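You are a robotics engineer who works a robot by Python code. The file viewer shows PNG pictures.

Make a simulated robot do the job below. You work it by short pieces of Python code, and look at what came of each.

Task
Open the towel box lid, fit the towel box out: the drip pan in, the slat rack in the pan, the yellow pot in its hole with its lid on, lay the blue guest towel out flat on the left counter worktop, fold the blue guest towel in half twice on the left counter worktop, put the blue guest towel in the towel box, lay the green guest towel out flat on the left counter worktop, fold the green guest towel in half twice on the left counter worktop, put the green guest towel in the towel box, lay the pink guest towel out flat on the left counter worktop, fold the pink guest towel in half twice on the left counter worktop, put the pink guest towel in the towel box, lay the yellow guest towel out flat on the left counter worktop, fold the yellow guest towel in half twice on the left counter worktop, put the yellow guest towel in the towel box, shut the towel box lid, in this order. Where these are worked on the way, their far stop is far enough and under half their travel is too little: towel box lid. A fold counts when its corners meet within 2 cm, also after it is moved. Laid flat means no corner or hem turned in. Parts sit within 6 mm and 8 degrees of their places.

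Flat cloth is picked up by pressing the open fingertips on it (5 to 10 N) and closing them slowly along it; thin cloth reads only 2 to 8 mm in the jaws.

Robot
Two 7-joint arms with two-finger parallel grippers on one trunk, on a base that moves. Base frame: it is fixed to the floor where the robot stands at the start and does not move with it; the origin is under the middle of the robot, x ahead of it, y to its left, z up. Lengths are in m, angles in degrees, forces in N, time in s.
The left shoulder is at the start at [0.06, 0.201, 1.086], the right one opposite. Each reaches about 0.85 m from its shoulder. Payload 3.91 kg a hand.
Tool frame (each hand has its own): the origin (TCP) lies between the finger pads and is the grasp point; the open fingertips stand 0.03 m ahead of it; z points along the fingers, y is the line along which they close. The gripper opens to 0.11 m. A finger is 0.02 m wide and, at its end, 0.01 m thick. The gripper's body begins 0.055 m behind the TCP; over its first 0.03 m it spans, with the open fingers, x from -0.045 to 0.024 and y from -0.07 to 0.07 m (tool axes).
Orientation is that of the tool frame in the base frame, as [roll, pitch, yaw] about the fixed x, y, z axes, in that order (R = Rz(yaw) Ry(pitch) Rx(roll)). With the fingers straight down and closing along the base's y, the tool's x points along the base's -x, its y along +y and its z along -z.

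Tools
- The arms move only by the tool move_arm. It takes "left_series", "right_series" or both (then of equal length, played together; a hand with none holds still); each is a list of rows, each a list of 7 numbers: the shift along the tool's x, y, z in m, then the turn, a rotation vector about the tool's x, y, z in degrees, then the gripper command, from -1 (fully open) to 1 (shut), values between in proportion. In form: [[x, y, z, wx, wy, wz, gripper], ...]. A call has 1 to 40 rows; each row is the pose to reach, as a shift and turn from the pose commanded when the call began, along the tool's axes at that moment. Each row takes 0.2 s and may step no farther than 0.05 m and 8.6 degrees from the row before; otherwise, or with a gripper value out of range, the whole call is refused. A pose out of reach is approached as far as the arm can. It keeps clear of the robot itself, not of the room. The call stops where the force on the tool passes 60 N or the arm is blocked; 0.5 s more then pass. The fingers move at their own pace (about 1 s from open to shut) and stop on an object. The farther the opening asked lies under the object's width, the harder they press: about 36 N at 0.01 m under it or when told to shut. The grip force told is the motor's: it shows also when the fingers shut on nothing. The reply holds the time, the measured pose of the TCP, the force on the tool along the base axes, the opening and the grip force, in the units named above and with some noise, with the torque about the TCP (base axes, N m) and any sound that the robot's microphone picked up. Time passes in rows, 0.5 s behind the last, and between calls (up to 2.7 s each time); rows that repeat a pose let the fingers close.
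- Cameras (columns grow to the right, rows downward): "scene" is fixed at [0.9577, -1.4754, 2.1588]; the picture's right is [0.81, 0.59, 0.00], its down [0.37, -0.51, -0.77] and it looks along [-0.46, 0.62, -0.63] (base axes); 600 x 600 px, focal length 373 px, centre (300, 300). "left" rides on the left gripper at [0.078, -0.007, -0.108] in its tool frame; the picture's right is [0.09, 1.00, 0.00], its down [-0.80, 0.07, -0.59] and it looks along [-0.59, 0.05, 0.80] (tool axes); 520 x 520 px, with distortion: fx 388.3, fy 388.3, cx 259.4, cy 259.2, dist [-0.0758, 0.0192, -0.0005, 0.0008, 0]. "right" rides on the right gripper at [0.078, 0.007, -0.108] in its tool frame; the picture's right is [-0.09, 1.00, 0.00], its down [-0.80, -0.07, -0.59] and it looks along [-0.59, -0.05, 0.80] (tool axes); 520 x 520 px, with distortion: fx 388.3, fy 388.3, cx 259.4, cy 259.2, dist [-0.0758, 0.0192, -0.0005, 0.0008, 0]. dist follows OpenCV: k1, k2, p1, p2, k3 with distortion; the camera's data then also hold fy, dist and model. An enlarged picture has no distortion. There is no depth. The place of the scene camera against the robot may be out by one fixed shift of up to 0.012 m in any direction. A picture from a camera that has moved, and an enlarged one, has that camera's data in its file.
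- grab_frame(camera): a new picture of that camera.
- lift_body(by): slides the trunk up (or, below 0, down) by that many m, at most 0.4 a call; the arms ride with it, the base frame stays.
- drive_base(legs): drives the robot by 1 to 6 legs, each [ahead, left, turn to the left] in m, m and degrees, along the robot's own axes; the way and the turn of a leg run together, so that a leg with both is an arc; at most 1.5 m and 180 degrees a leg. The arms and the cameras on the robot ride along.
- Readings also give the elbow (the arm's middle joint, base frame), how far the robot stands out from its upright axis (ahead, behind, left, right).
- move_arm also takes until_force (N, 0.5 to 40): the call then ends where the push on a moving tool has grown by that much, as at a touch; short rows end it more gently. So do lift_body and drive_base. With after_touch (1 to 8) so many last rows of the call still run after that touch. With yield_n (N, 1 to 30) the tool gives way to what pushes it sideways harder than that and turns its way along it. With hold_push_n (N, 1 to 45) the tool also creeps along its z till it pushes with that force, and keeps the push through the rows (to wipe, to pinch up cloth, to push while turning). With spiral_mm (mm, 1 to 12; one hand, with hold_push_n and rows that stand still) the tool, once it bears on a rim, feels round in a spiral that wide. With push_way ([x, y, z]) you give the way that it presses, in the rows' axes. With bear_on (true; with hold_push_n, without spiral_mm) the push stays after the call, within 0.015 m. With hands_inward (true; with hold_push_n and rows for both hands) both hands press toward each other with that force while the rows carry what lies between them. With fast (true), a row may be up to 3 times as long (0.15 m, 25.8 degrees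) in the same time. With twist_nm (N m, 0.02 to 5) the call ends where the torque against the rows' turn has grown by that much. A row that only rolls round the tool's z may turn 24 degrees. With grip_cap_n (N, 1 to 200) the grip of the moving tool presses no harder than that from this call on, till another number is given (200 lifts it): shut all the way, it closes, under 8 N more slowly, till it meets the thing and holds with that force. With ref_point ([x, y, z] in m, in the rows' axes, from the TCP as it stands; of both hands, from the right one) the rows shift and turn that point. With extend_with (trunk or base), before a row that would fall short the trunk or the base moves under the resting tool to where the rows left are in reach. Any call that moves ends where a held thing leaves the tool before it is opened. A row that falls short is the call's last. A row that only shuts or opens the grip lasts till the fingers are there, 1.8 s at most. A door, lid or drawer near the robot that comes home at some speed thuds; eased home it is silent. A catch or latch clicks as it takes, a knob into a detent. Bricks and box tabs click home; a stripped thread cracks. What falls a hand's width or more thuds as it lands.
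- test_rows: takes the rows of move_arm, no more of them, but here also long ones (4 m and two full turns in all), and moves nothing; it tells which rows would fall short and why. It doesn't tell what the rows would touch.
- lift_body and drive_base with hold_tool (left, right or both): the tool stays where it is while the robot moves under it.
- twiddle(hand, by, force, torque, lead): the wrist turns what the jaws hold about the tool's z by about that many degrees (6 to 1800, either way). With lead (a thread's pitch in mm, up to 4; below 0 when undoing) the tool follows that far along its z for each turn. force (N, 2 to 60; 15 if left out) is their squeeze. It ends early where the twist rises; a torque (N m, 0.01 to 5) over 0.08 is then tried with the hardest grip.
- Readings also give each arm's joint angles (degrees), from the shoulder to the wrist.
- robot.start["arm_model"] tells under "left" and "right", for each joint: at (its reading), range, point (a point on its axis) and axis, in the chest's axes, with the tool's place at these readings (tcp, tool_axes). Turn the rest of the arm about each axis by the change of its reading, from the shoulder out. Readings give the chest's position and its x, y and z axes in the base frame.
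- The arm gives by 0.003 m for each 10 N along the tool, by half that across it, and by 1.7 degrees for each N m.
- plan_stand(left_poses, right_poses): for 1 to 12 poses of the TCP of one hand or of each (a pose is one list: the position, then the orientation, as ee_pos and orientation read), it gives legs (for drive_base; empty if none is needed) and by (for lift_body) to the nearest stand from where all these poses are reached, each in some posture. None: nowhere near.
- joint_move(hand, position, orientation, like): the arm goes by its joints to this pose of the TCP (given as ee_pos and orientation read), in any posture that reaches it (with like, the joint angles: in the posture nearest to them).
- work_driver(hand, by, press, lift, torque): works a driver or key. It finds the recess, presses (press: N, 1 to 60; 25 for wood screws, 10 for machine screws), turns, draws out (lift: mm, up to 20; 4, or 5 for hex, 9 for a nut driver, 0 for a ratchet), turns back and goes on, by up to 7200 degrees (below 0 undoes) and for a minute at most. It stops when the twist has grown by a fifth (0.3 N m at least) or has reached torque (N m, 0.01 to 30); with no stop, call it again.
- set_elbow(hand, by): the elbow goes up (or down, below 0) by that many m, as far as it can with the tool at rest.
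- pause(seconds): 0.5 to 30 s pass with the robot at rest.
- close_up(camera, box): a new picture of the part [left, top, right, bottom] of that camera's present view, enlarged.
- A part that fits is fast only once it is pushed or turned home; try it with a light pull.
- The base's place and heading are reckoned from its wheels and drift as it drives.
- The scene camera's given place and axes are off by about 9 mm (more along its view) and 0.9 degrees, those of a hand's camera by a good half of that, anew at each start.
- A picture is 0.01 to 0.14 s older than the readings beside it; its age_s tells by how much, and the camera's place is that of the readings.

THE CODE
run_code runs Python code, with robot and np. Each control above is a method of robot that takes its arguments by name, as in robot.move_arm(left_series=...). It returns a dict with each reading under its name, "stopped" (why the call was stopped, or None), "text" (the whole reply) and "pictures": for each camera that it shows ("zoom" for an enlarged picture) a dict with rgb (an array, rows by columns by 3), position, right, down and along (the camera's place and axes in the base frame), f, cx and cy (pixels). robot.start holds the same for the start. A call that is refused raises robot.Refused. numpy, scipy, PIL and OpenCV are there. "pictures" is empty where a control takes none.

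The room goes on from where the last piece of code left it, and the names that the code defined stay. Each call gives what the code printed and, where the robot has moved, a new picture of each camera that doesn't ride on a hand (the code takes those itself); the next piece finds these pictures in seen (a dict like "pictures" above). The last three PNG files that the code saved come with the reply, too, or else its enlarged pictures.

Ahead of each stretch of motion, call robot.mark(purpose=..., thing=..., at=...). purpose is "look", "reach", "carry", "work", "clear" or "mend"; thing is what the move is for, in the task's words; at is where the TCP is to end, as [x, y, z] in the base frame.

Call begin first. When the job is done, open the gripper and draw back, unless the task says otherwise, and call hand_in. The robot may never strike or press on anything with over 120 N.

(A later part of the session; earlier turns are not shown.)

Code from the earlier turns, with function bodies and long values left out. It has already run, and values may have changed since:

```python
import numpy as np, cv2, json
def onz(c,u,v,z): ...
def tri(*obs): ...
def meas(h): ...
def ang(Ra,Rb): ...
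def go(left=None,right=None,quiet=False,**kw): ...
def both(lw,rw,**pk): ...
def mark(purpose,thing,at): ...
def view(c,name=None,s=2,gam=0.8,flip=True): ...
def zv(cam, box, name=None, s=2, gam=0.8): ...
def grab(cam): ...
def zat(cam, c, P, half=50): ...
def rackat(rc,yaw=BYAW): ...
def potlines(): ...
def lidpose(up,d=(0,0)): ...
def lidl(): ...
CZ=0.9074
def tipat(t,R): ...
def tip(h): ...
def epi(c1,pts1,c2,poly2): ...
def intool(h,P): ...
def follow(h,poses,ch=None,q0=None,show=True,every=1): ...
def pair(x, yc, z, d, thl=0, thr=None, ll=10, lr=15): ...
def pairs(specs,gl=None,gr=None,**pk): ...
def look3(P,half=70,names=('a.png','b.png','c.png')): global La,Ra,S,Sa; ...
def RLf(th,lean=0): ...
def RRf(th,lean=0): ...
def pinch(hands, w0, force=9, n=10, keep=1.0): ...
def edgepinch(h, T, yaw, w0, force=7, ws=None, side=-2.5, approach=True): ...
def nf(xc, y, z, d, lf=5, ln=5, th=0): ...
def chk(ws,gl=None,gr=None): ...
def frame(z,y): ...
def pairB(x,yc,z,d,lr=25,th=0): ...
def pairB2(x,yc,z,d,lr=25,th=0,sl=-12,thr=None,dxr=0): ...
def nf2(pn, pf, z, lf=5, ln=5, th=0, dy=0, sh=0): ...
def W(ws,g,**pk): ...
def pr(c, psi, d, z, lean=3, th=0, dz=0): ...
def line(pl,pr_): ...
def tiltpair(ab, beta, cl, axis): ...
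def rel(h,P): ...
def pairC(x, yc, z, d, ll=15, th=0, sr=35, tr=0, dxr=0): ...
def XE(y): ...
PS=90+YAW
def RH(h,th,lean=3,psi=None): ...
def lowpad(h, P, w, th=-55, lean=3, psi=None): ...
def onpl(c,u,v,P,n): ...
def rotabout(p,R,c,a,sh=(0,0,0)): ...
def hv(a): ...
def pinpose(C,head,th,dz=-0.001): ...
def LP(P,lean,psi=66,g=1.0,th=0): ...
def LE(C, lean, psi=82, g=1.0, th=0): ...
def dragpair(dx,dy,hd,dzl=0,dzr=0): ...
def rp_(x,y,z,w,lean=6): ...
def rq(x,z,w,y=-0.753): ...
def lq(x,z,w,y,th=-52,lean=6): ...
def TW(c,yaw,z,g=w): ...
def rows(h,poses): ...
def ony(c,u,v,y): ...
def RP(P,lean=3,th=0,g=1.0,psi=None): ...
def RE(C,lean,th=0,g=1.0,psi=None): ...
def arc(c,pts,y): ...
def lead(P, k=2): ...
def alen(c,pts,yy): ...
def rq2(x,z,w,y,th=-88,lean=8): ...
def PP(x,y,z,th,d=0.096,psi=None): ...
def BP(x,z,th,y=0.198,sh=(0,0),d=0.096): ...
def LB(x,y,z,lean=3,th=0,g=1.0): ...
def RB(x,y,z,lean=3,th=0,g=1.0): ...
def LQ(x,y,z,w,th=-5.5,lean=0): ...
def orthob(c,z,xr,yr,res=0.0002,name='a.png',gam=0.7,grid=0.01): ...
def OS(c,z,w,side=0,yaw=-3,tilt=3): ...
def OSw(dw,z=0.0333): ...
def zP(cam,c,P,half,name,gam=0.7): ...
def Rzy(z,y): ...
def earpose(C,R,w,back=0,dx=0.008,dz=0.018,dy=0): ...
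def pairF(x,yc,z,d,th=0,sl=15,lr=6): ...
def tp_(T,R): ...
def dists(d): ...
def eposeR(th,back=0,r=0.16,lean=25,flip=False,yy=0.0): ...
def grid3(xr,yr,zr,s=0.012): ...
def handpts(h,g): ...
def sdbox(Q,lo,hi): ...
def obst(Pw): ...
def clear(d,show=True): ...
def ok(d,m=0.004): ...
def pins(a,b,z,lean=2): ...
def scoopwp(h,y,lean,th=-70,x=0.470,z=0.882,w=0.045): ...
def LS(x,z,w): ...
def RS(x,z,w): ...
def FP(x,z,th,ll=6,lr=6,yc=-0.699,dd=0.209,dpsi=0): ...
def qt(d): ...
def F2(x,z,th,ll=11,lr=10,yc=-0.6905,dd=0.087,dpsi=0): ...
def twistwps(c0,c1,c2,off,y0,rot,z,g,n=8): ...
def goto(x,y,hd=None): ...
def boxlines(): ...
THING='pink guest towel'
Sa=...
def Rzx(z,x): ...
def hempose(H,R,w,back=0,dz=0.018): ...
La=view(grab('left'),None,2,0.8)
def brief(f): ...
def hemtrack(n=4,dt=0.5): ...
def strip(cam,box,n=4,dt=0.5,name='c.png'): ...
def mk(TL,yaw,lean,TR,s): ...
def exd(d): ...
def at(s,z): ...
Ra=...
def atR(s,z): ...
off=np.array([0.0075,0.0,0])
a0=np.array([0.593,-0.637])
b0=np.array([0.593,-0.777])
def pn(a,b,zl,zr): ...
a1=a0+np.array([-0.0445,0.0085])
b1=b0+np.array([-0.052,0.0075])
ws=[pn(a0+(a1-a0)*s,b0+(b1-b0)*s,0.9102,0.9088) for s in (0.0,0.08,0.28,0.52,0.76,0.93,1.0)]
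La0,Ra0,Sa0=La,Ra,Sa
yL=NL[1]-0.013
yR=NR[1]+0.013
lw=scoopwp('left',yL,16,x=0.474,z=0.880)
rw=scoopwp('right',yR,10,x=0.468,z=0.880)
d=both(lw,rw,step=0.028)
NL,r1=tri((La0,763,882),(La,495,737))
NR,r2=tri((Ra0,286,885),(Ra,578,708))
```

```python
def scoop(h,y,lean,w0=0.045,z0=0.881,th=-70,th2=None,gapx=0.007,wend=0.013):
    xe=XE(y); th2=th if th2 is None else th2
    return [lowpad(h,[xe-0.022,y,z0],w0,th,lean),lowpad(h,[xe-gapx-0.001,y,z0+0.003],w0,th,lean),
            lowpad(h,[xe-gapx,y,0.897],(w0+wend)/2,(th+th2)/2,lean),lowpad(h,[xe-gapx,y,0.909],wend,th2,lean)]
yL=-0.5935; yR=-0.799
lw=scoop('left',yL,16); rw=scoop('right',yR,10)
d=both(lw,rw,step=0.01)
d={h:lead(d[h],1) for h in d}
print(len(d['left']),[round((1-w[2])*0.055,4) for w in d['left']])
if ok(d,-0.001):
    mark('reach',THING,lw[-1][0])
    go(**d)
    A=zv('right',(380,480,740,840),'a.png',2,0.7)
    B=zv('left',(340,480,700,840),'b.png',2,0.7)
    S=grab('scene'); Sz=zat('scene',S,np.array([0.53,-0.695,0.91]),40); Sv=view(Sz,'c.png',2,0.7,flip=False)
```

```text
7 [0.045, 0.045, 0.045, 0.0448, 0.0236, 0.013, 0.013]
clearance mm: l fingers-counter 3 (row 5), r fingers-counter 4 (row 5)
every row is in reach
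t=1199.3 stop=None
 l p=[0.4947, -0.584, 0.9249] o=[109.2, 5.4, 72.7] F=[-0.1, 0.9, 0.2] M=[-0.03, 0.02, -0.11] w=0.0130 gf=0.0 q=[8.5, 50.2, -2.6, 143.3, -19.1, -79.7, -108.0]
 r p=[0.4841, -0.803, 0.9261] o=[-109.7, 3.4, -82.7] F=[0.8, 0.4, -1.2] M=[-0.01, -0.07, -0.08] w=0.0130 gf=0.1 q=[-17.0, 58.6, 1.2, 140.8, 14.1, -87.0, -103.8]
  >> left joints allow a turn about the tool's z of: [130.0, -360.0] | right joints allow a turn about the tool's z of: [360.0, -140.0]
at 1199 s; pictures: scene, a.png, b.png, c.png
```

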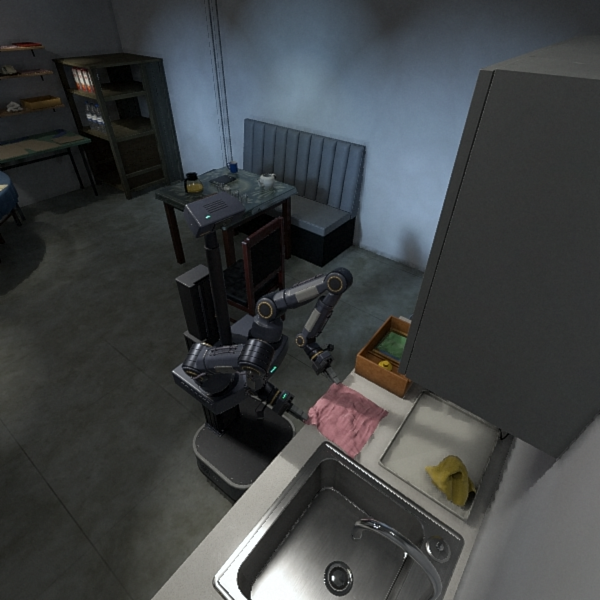

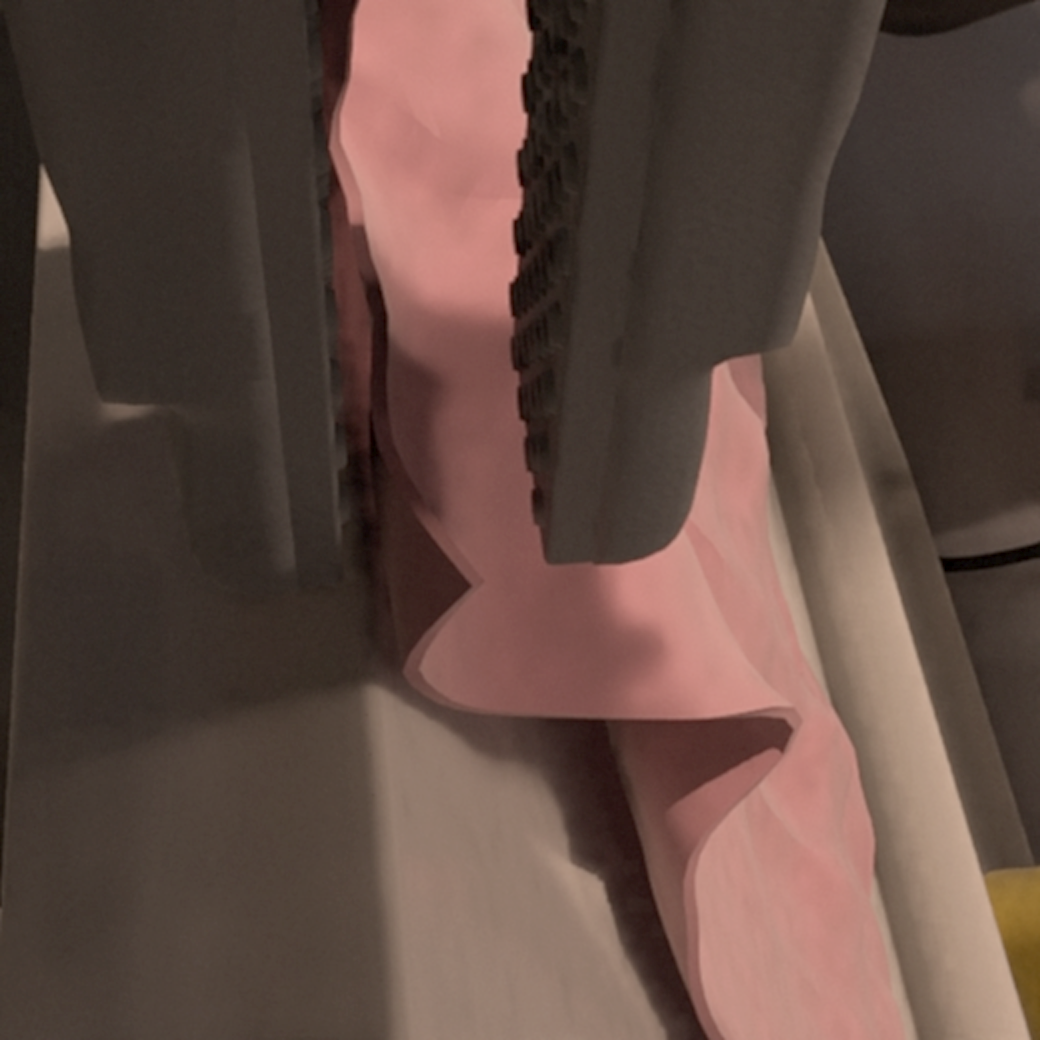

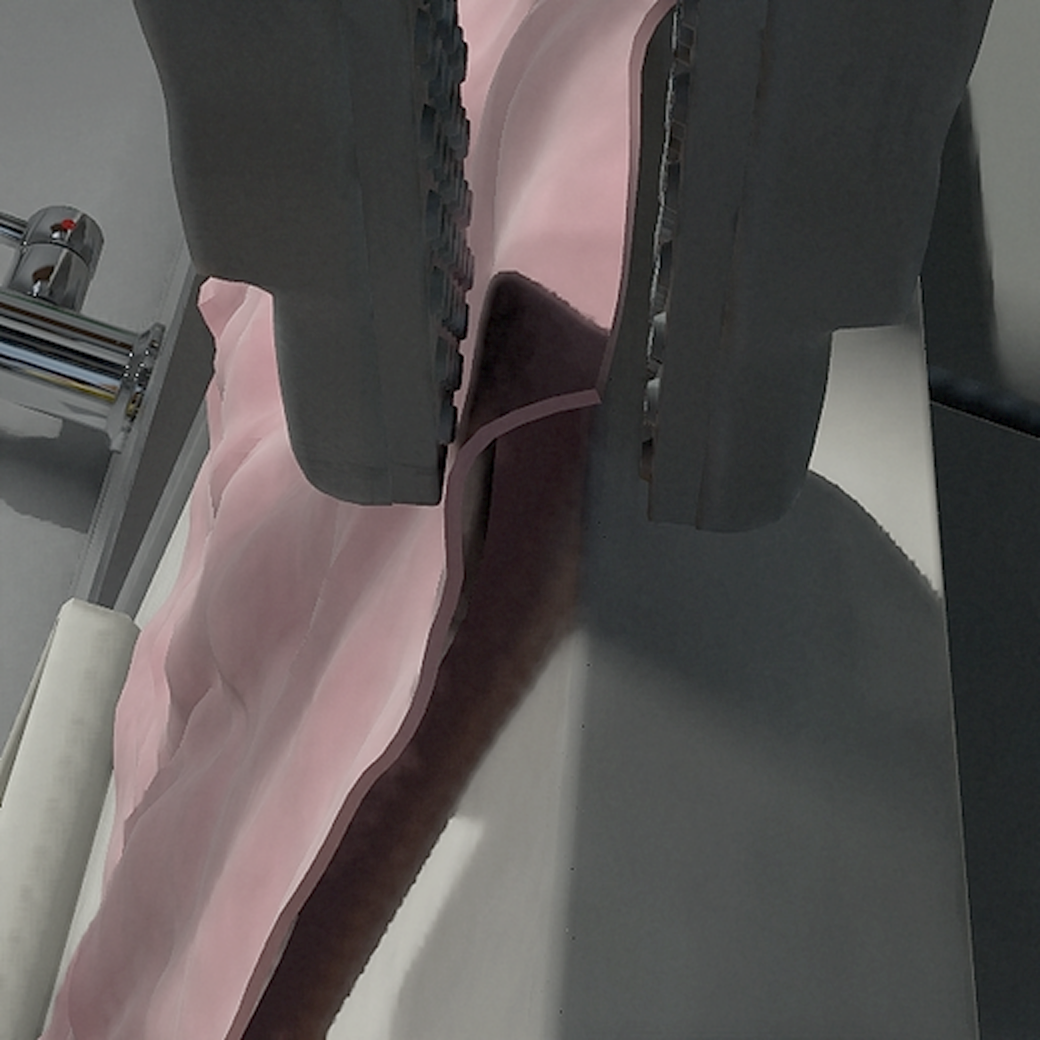

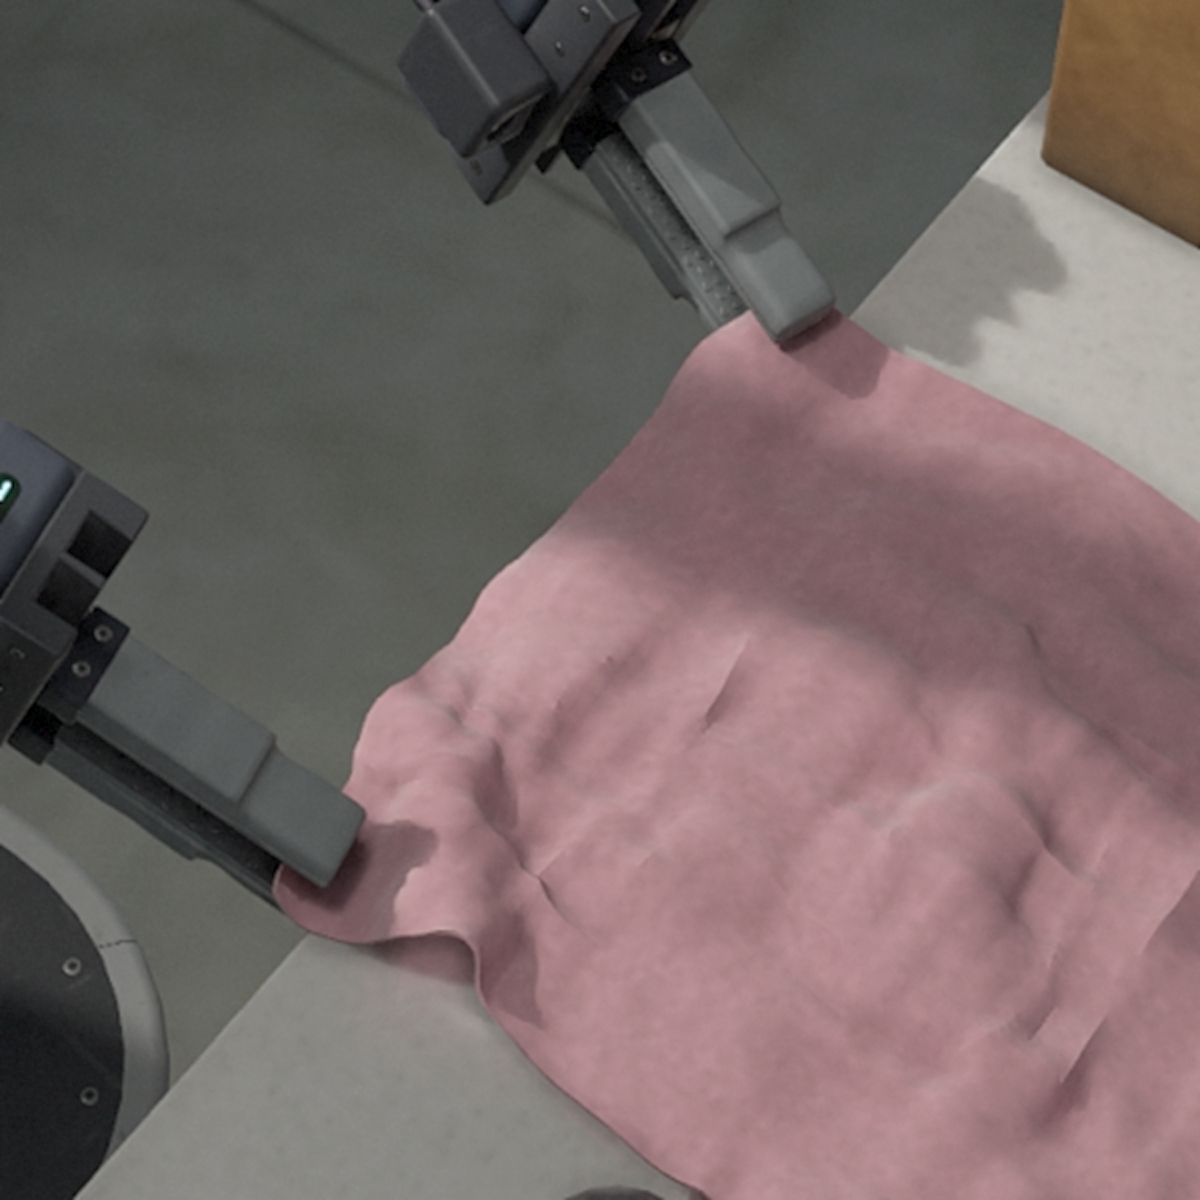

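```python
for yy in (-0.806,-0.809,-0.812):
    q=ony(A,478,582,yy); print(q,rel('right',q))
q,r=tri((A,478,582),(Sv,277,876)); print(q,r)
ft=onz(Sv,324,884,0.92); print('finger corner scene',ft, 'cloth',onz(Sv,277,876,0.912))
p,R=meas('right'); print('finger corner true',p+R@np.array([0.01,-0.0115,0.03]))
for yy in (-0.579,-0.582):
    q=ony(B,600,397,yy); print(q,rel('left',q))
```

```text
[ 0.5171 -0.806   0.9171] [ 7.7 -2.8  3.3]
[ 0.5125 -0.809   0.9183] [10.  -2.4 -1.8]
[ 0.5079 -0.812   0.9196] [12.3 -2.1 -6.9]
[ 0.5096 -0.8139  0.9178] [0.003, 0.003]
finger corner scene [ 0.5227 -0.813   0.92  ] cloth [ 0.5091 -0.8139  0.912 ]
finger corner true [ 0.5172 -0.8089  0.9262]
[ 0.5073 -0.579   0.917 ] [  9.2  -3.3 -17.8]
[ 0.5099 -0.582   0.916 ] [  7.2  -3.2 -14.2]
at 1199 s; pictures: none, as the robot has not moved
```

```python
l=lowpad('left',[XE(yL)-0.006,yL,0.9135],0.002,-70,16); r=lowpad('right',[XE(yR)-0.0055,yR-0.002,0.9135],0.002,-70,10)
go(left=[(l[0],l[1],1.0)]*3,right=[(r[0],r[1],1.0)]*3)
A=zv('right',(380,480,740,840),'a.png',2,0.7)
B=zv('left',(340,480,700,840),'b.png',2,0.7)
S=grab('scene'); Sz=zat('scene',S,np.array([0.62,-0.70,0.91]),55); Sv=view(Sz,'c.png',2,0.7,flip=False)
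print(tip('left'),tip('right'))
```

```text
t=1200.1 stop=None
 l p=[0.4937, -0.5845, 0.9249] o=[109.4, 5.5, 72.7] F=[0.2, 0.9, 0.4] M=[-0.01, 0.06, -0.12] w=0.0018 gf=36.3 q=[8.5, 50.2, -2.5, 143.5, -18.9, -79.6, -108.0]
 r p=[0.4839, -0.8055, 0.9255] o=[-109.8, 3.4, -82.7] F=[1.0, 0.6, -0.8] M=[-0.02, -0.01, -0.09] w=0.0018 gf=35.9 q=[-16.7, 58.5, 0.8, 140.9, 13.6, -87.0, -103.6]
  >> left joints allow a turn about the tool's z of: [130.0, -360.0] | right joints allow a turn about the tool's z of: [360.0, -140.0]
[ 0.5204 -0.5938  0.915 ] [ 0.5118 -0.8013  0.9154]
at 1200 s; pictures: scene, a.png, b.png, c.png
```

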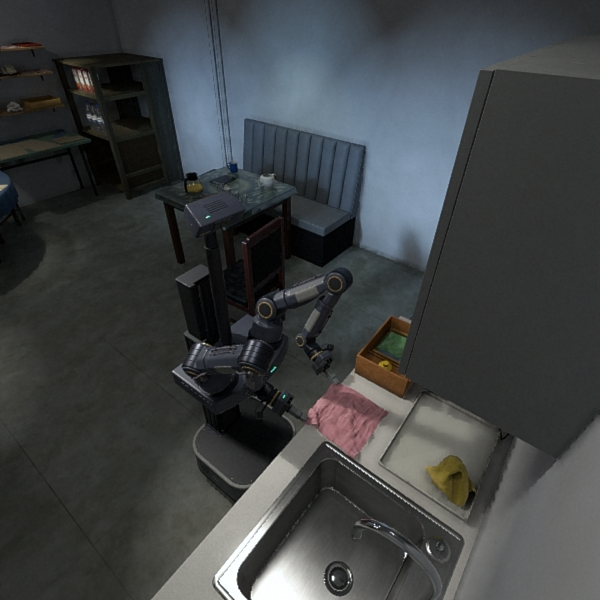

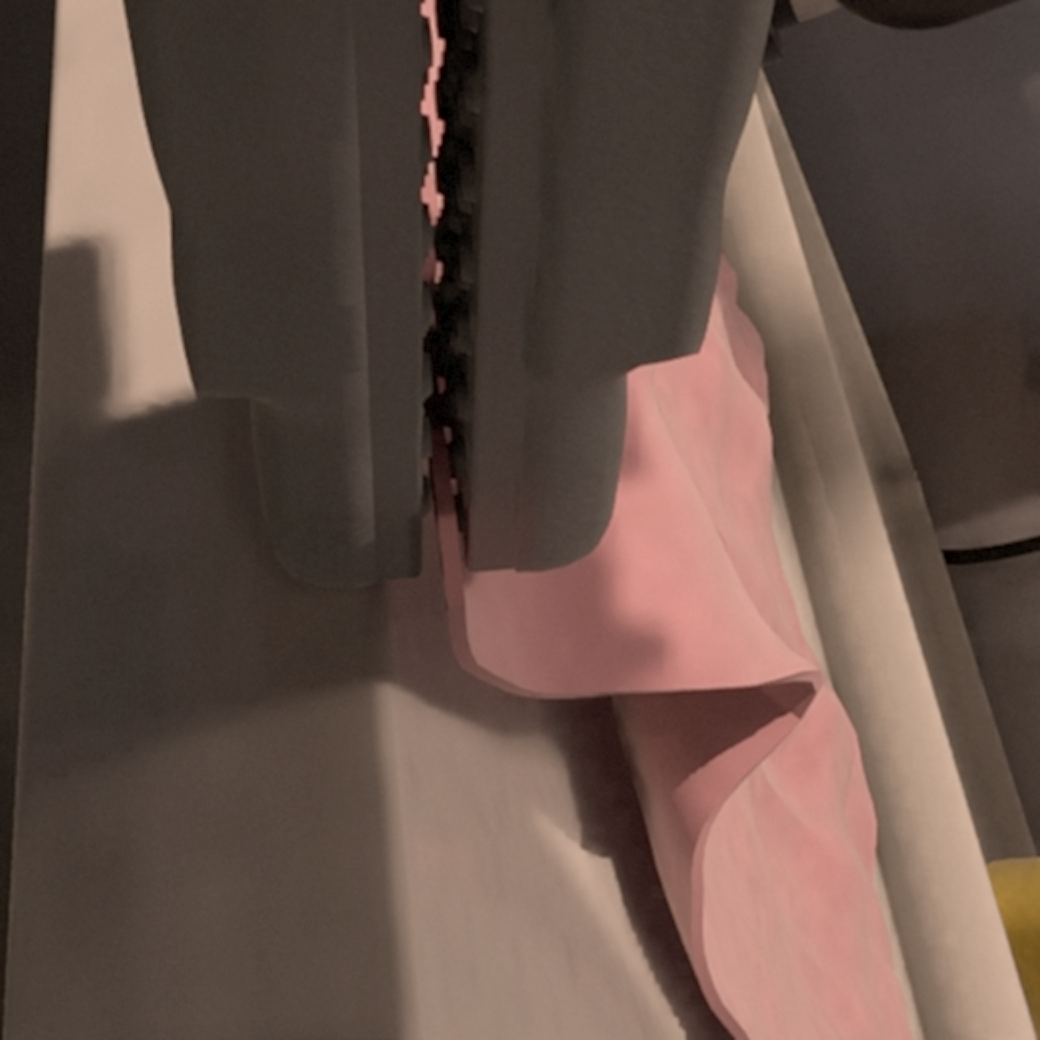

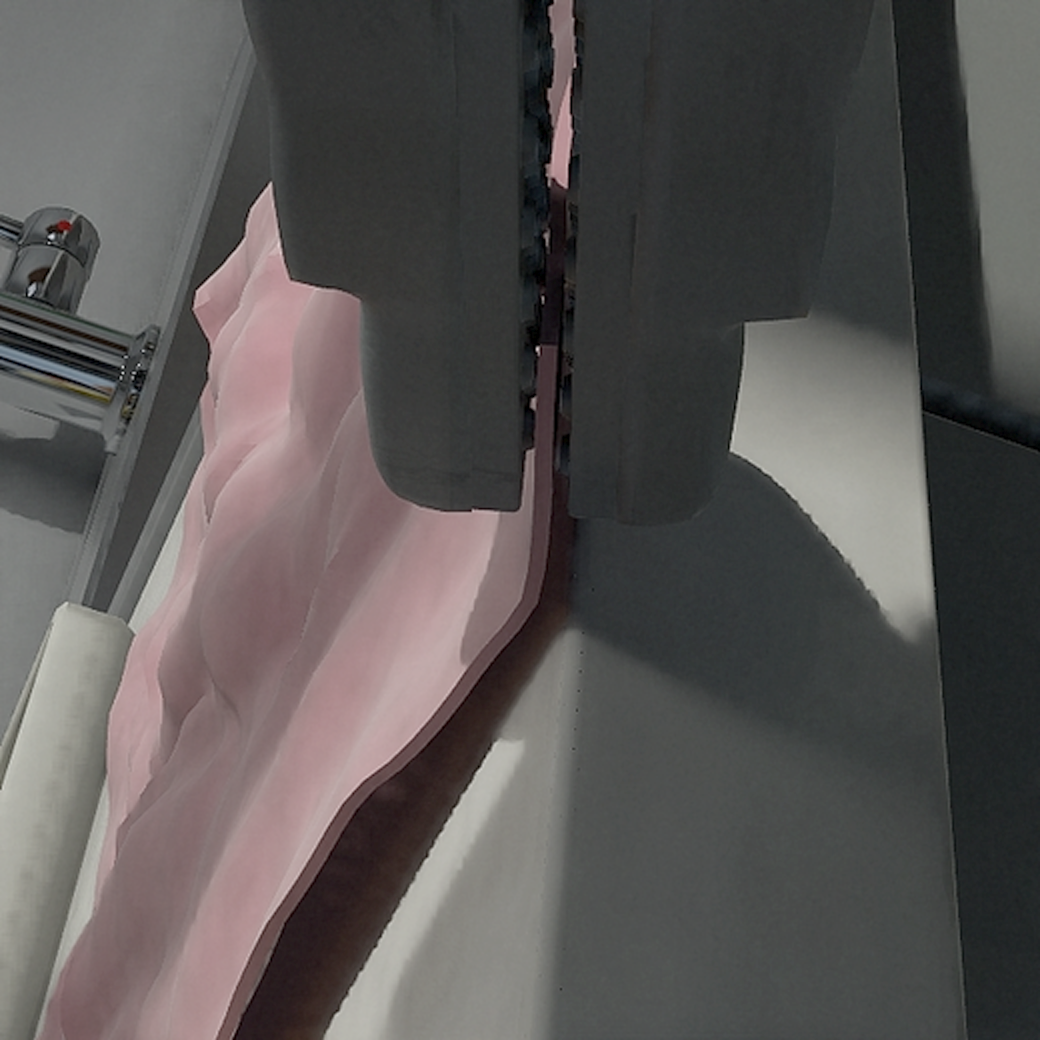

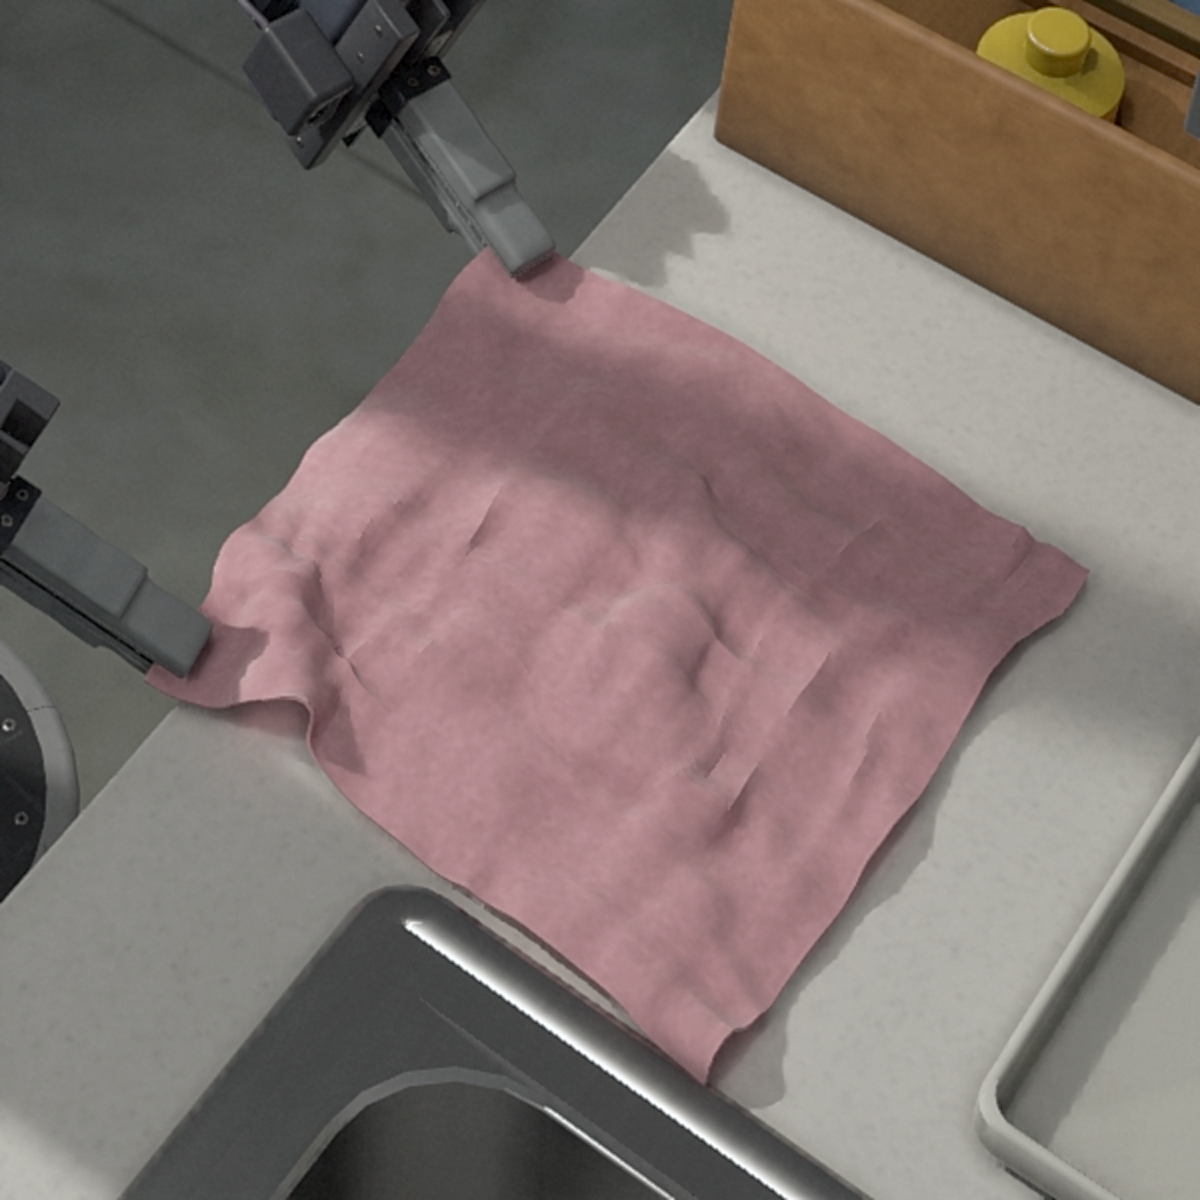

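```python
ws=[FP(0.514,0.94,-52,ll=15,lr=10,yc=-0.699,dd=0.2075),FP(0.535,0.98,-28,ll=13,lr=9,yc=-0.699,dd=0.2075),FP(0.56,1.02,-8,ll=11,lr=8,yc=-0.699,dd=0.2075),FP(0.592,1.008,5,ll=9,lr=8,yc=-0.6995,dd=0.2075),FP(0.62,0.978,13,ll=7,lr=7,yc=-0.70,dd=0.2075)]
d=W(ws,1.0,step=0.018)
print(len(d['left']))
if ok(d):
    mark('work',THING,ws[-1][0][0])
    go(**d)
    look3(np.array([0.66,-0.70,0.93]),50)
```

```text
16
clearance mm: l fingers-counter 8 (row 0), r fingers-counter 9 (row 0)
every row is in reach
t=1204.7 stop=None
 l p=[0.6295, -0.5958, 1.0075] o=[-167.2, 6.8, 89.1] F=[-0.1, 0.3, 0.8] M=[-0.03, -0.1, 0.03] w=0.0018 gf=35.7 q=[-24.8, 55.0, -36.4, 60.7, 16.2, 84.0, -92.6]
 r p=[0.6197, -0.8109, 1.0079] o=[167.3, 6.9, -93.7] F=[0.2, 1.2, 0.2] M=[-0.17, -0.01, 0.03] w=0.0018 gf=36.3 q=[-28.3, 57.1, -30.9, 58.8, 14.8, 83.4, -83.6]
  >> left joints allow a turn about the tool's z of: [90.0, -280.0] | right joints allow a turn about the tool's z of: [270.0, -100.0]
at 1205 s; pictures: scene, a.png, b.png, c.png
```

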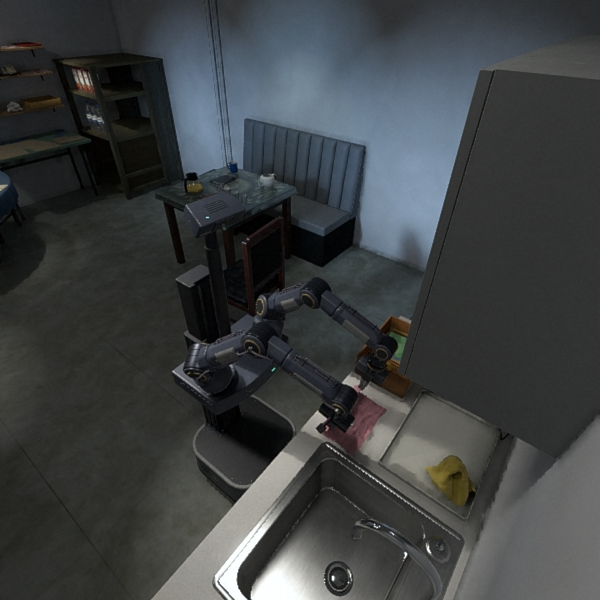

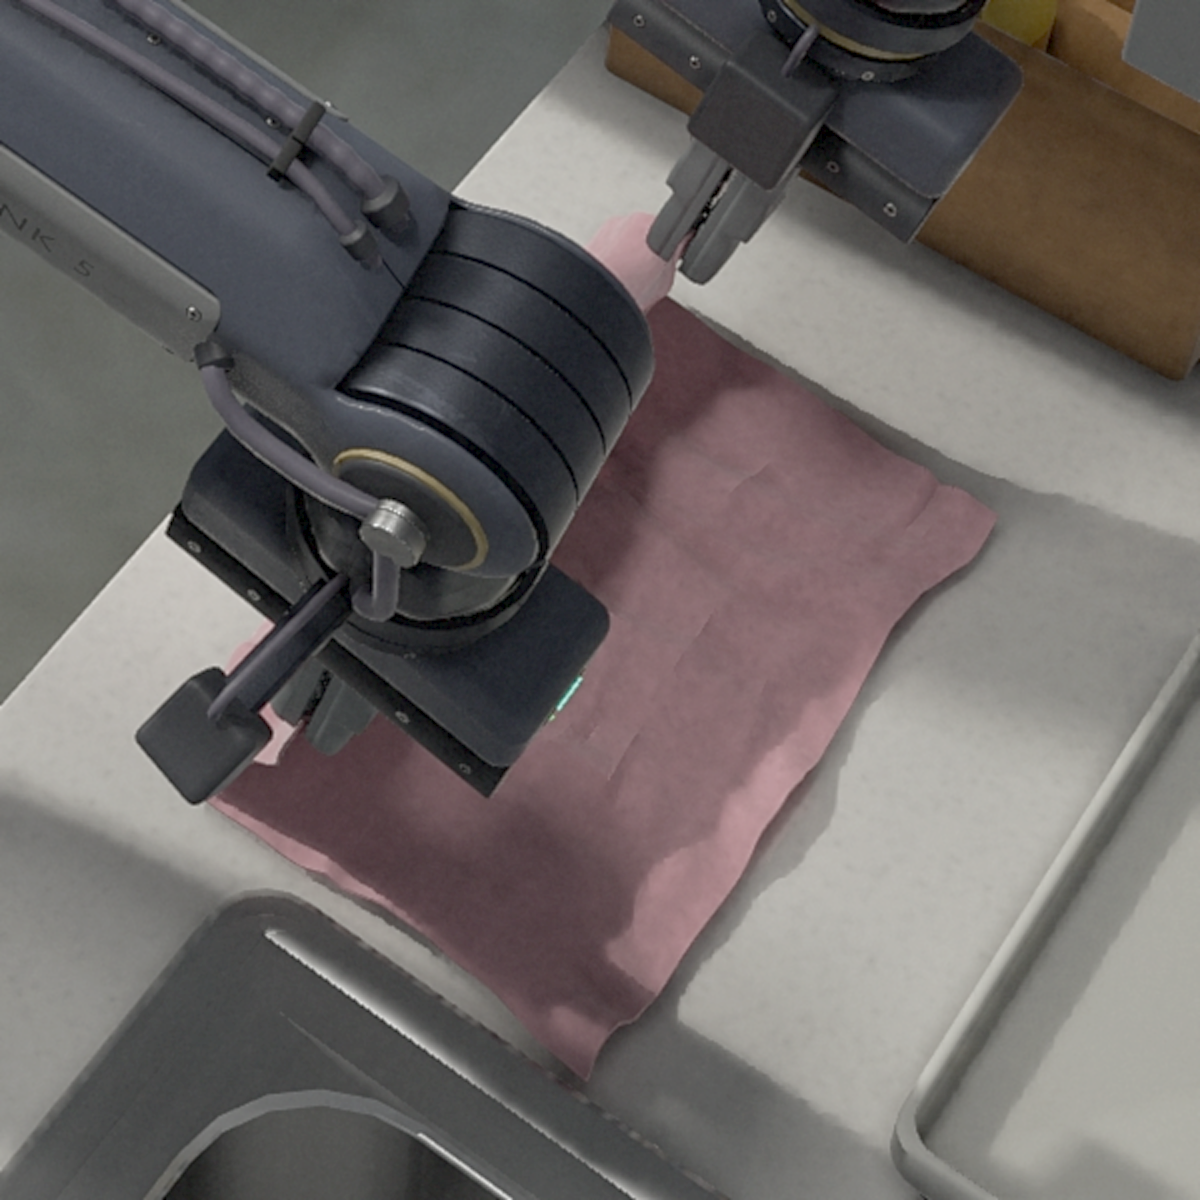

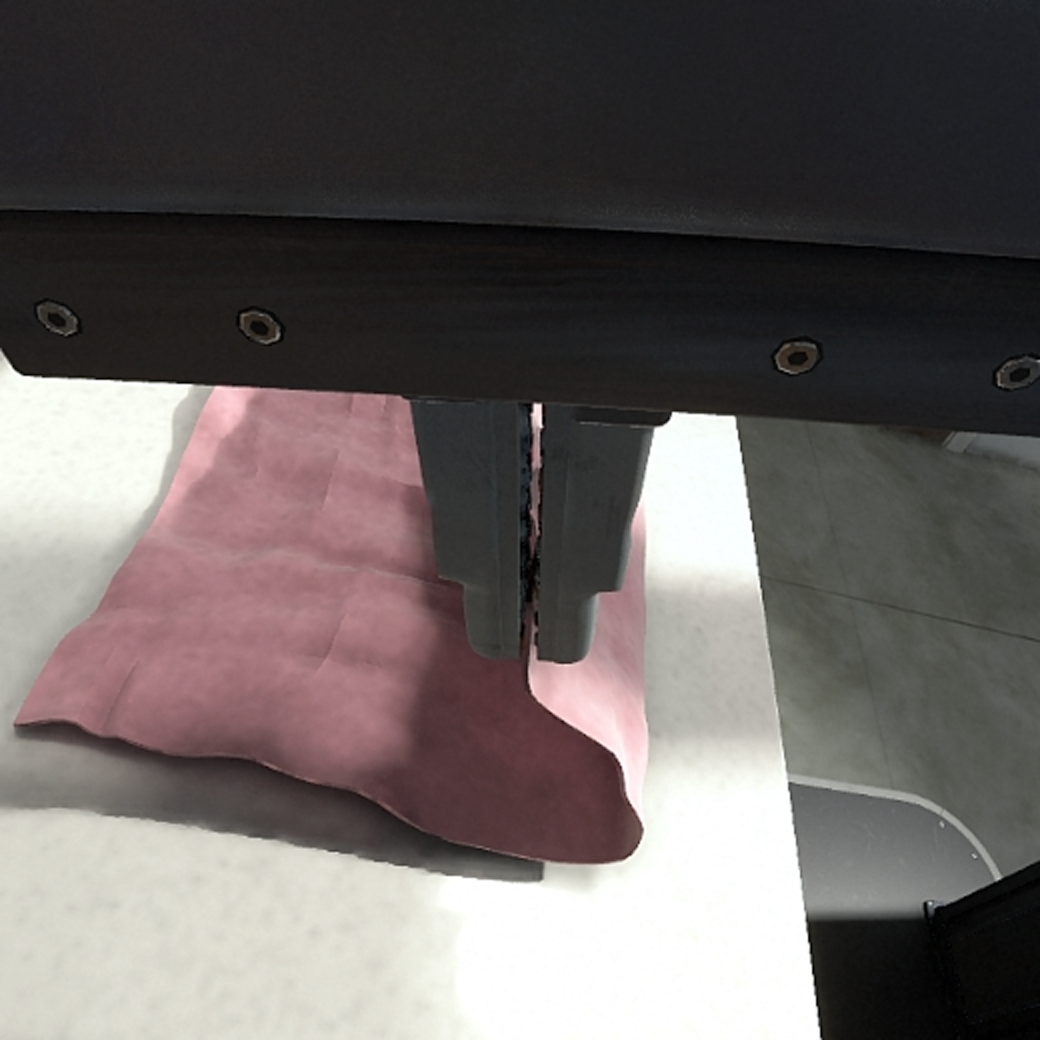

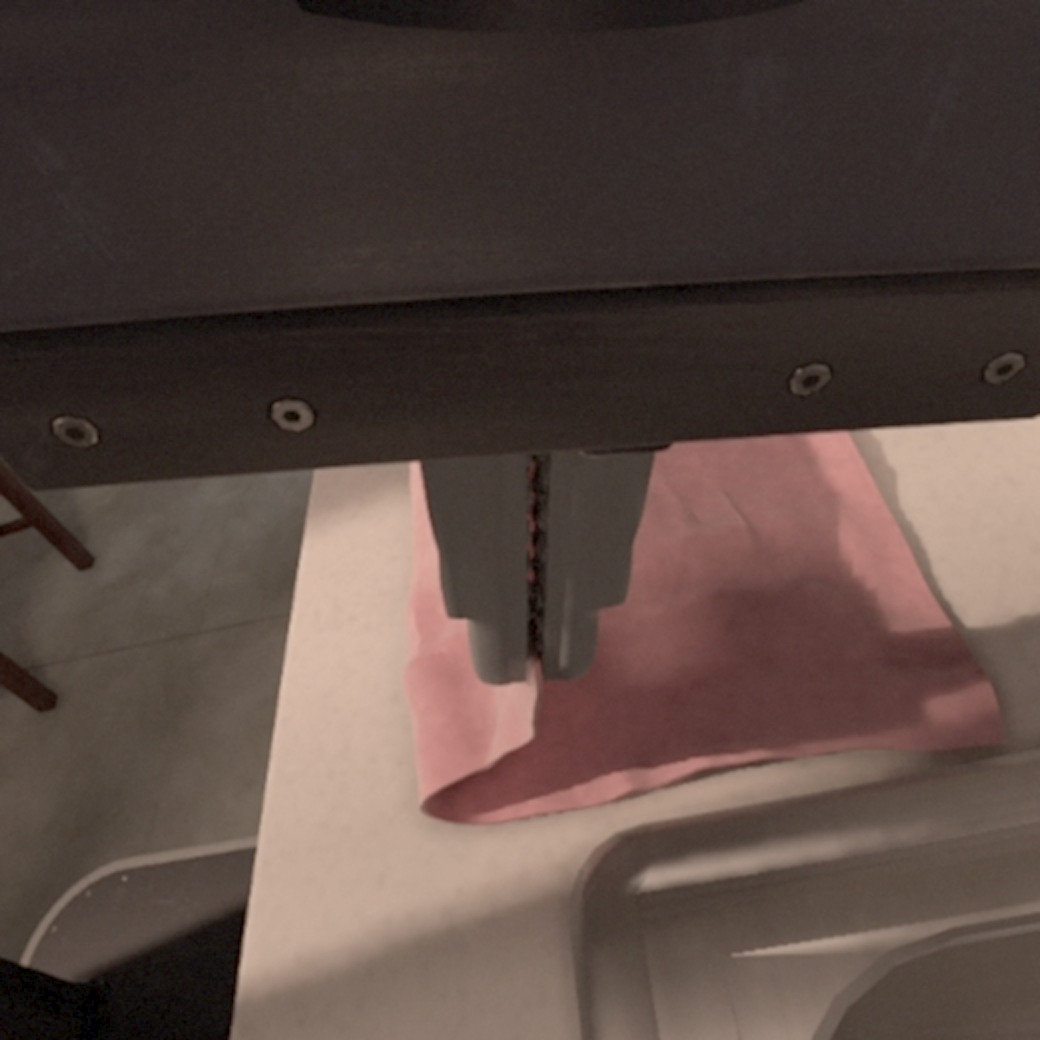

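```python
FL=onz(La,15,724,CZ+0.003); FR=onz(Ra,1002,743,CZ+0.003); print(FL,FR)
def FT(TL,TR,th,ll=6,lr=6,dpsi=0):
    RL=RH('left',th,ll,PS+dpsi); RR=RH('right',th,lr,PS+dpsi)
    return ((tipat(TL,RL),RL),(tipat(TR,RR),RR))
c=FP(0.62,0.978,13,ll=7,lr=7,yc=-0.70,dd=0.2075); t=FT(tip('left'),tip('right'),13,7,7)
print(ang(c[0][1],t[0][1]),ang(c[1][1],t[1][1]))
TLe=np.array([FL[0]-0.027,FL[1]-0.0095,0.932]); TRe=np.array([FR[0]-0.0195,FR[1]+0.0165,0.932])
print(TLe,TRe,np.linalg.norm(TLe-TRe))
```

```text
[ 0.737  -0.5895  0.9104] [ 0.7205 -0.8242  0.9104]
0.0 0.0
[ 0.71  -0.599  0.932] [ 0.701  -0.8077  0.932 ] 0.20888339904306139
at 1205 s; pictures: none, as the robot has not moved
```

```python
TLe=np.array([FL[0]-0.027,FL[1]-0.0100,0.932]); TRe=np.array([FR[0]-0.0195,FR[1]+0.0168,0.932])
dl=np.array([-0.036,0.0015,0.024])
ws=[FT(TLe+dl,TRe+dl,12,5,7),FT(TLe,TRe,12,4,7)]
d=W(ws,1.0,step=0.014)
if ok(d):
    mark('work',THING,ws[-1][0][0])
    go(**d)
    look3(np.array([0.68,-0.70,0.92]),45)
    print(tip('left'),tip('right'))
```

```text
clearance mm: l body-lid 21 (row 8), l fingers-counter 22 (row 8), r fingers-counter 21 (row 8)
every row is in reach
t=1208.0 stop=None
 l p=[0.7154, -0.5977, 0.9632] o=[-168.1, 4.1, 88.4] F=[-0.2, 0.4, 0.5] M=[-0.06, -0.1, 0.02] w=0.0018 gf=36.1 q=[-12.5, 75.1, -33.5, 23.7, 16.6, 96.6, -88.5]
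 r p=[0.706, -0.812, 0.9627] o=[168.1, 6.8, -93.6] F=[-0.2, 0.9, -0.3] M=[-0.11, -0.05, 0.02] w=0.0018 gf=35.9 q=[-15.6, 78.4, -27.8, 19.5, 16.0, 97.4, -80.6]
  >> left joints allow a turn about the tool's z of: [90.0, -260.0] | right joints allow a turn about the tool's z of: [250.0, -90.0]
[ 0.7092 -0.5996  0.9339] [ 0.7    -0.8081  0.9336]
at 1208 s; pictures: scene, a.png, b.png, c.png
```

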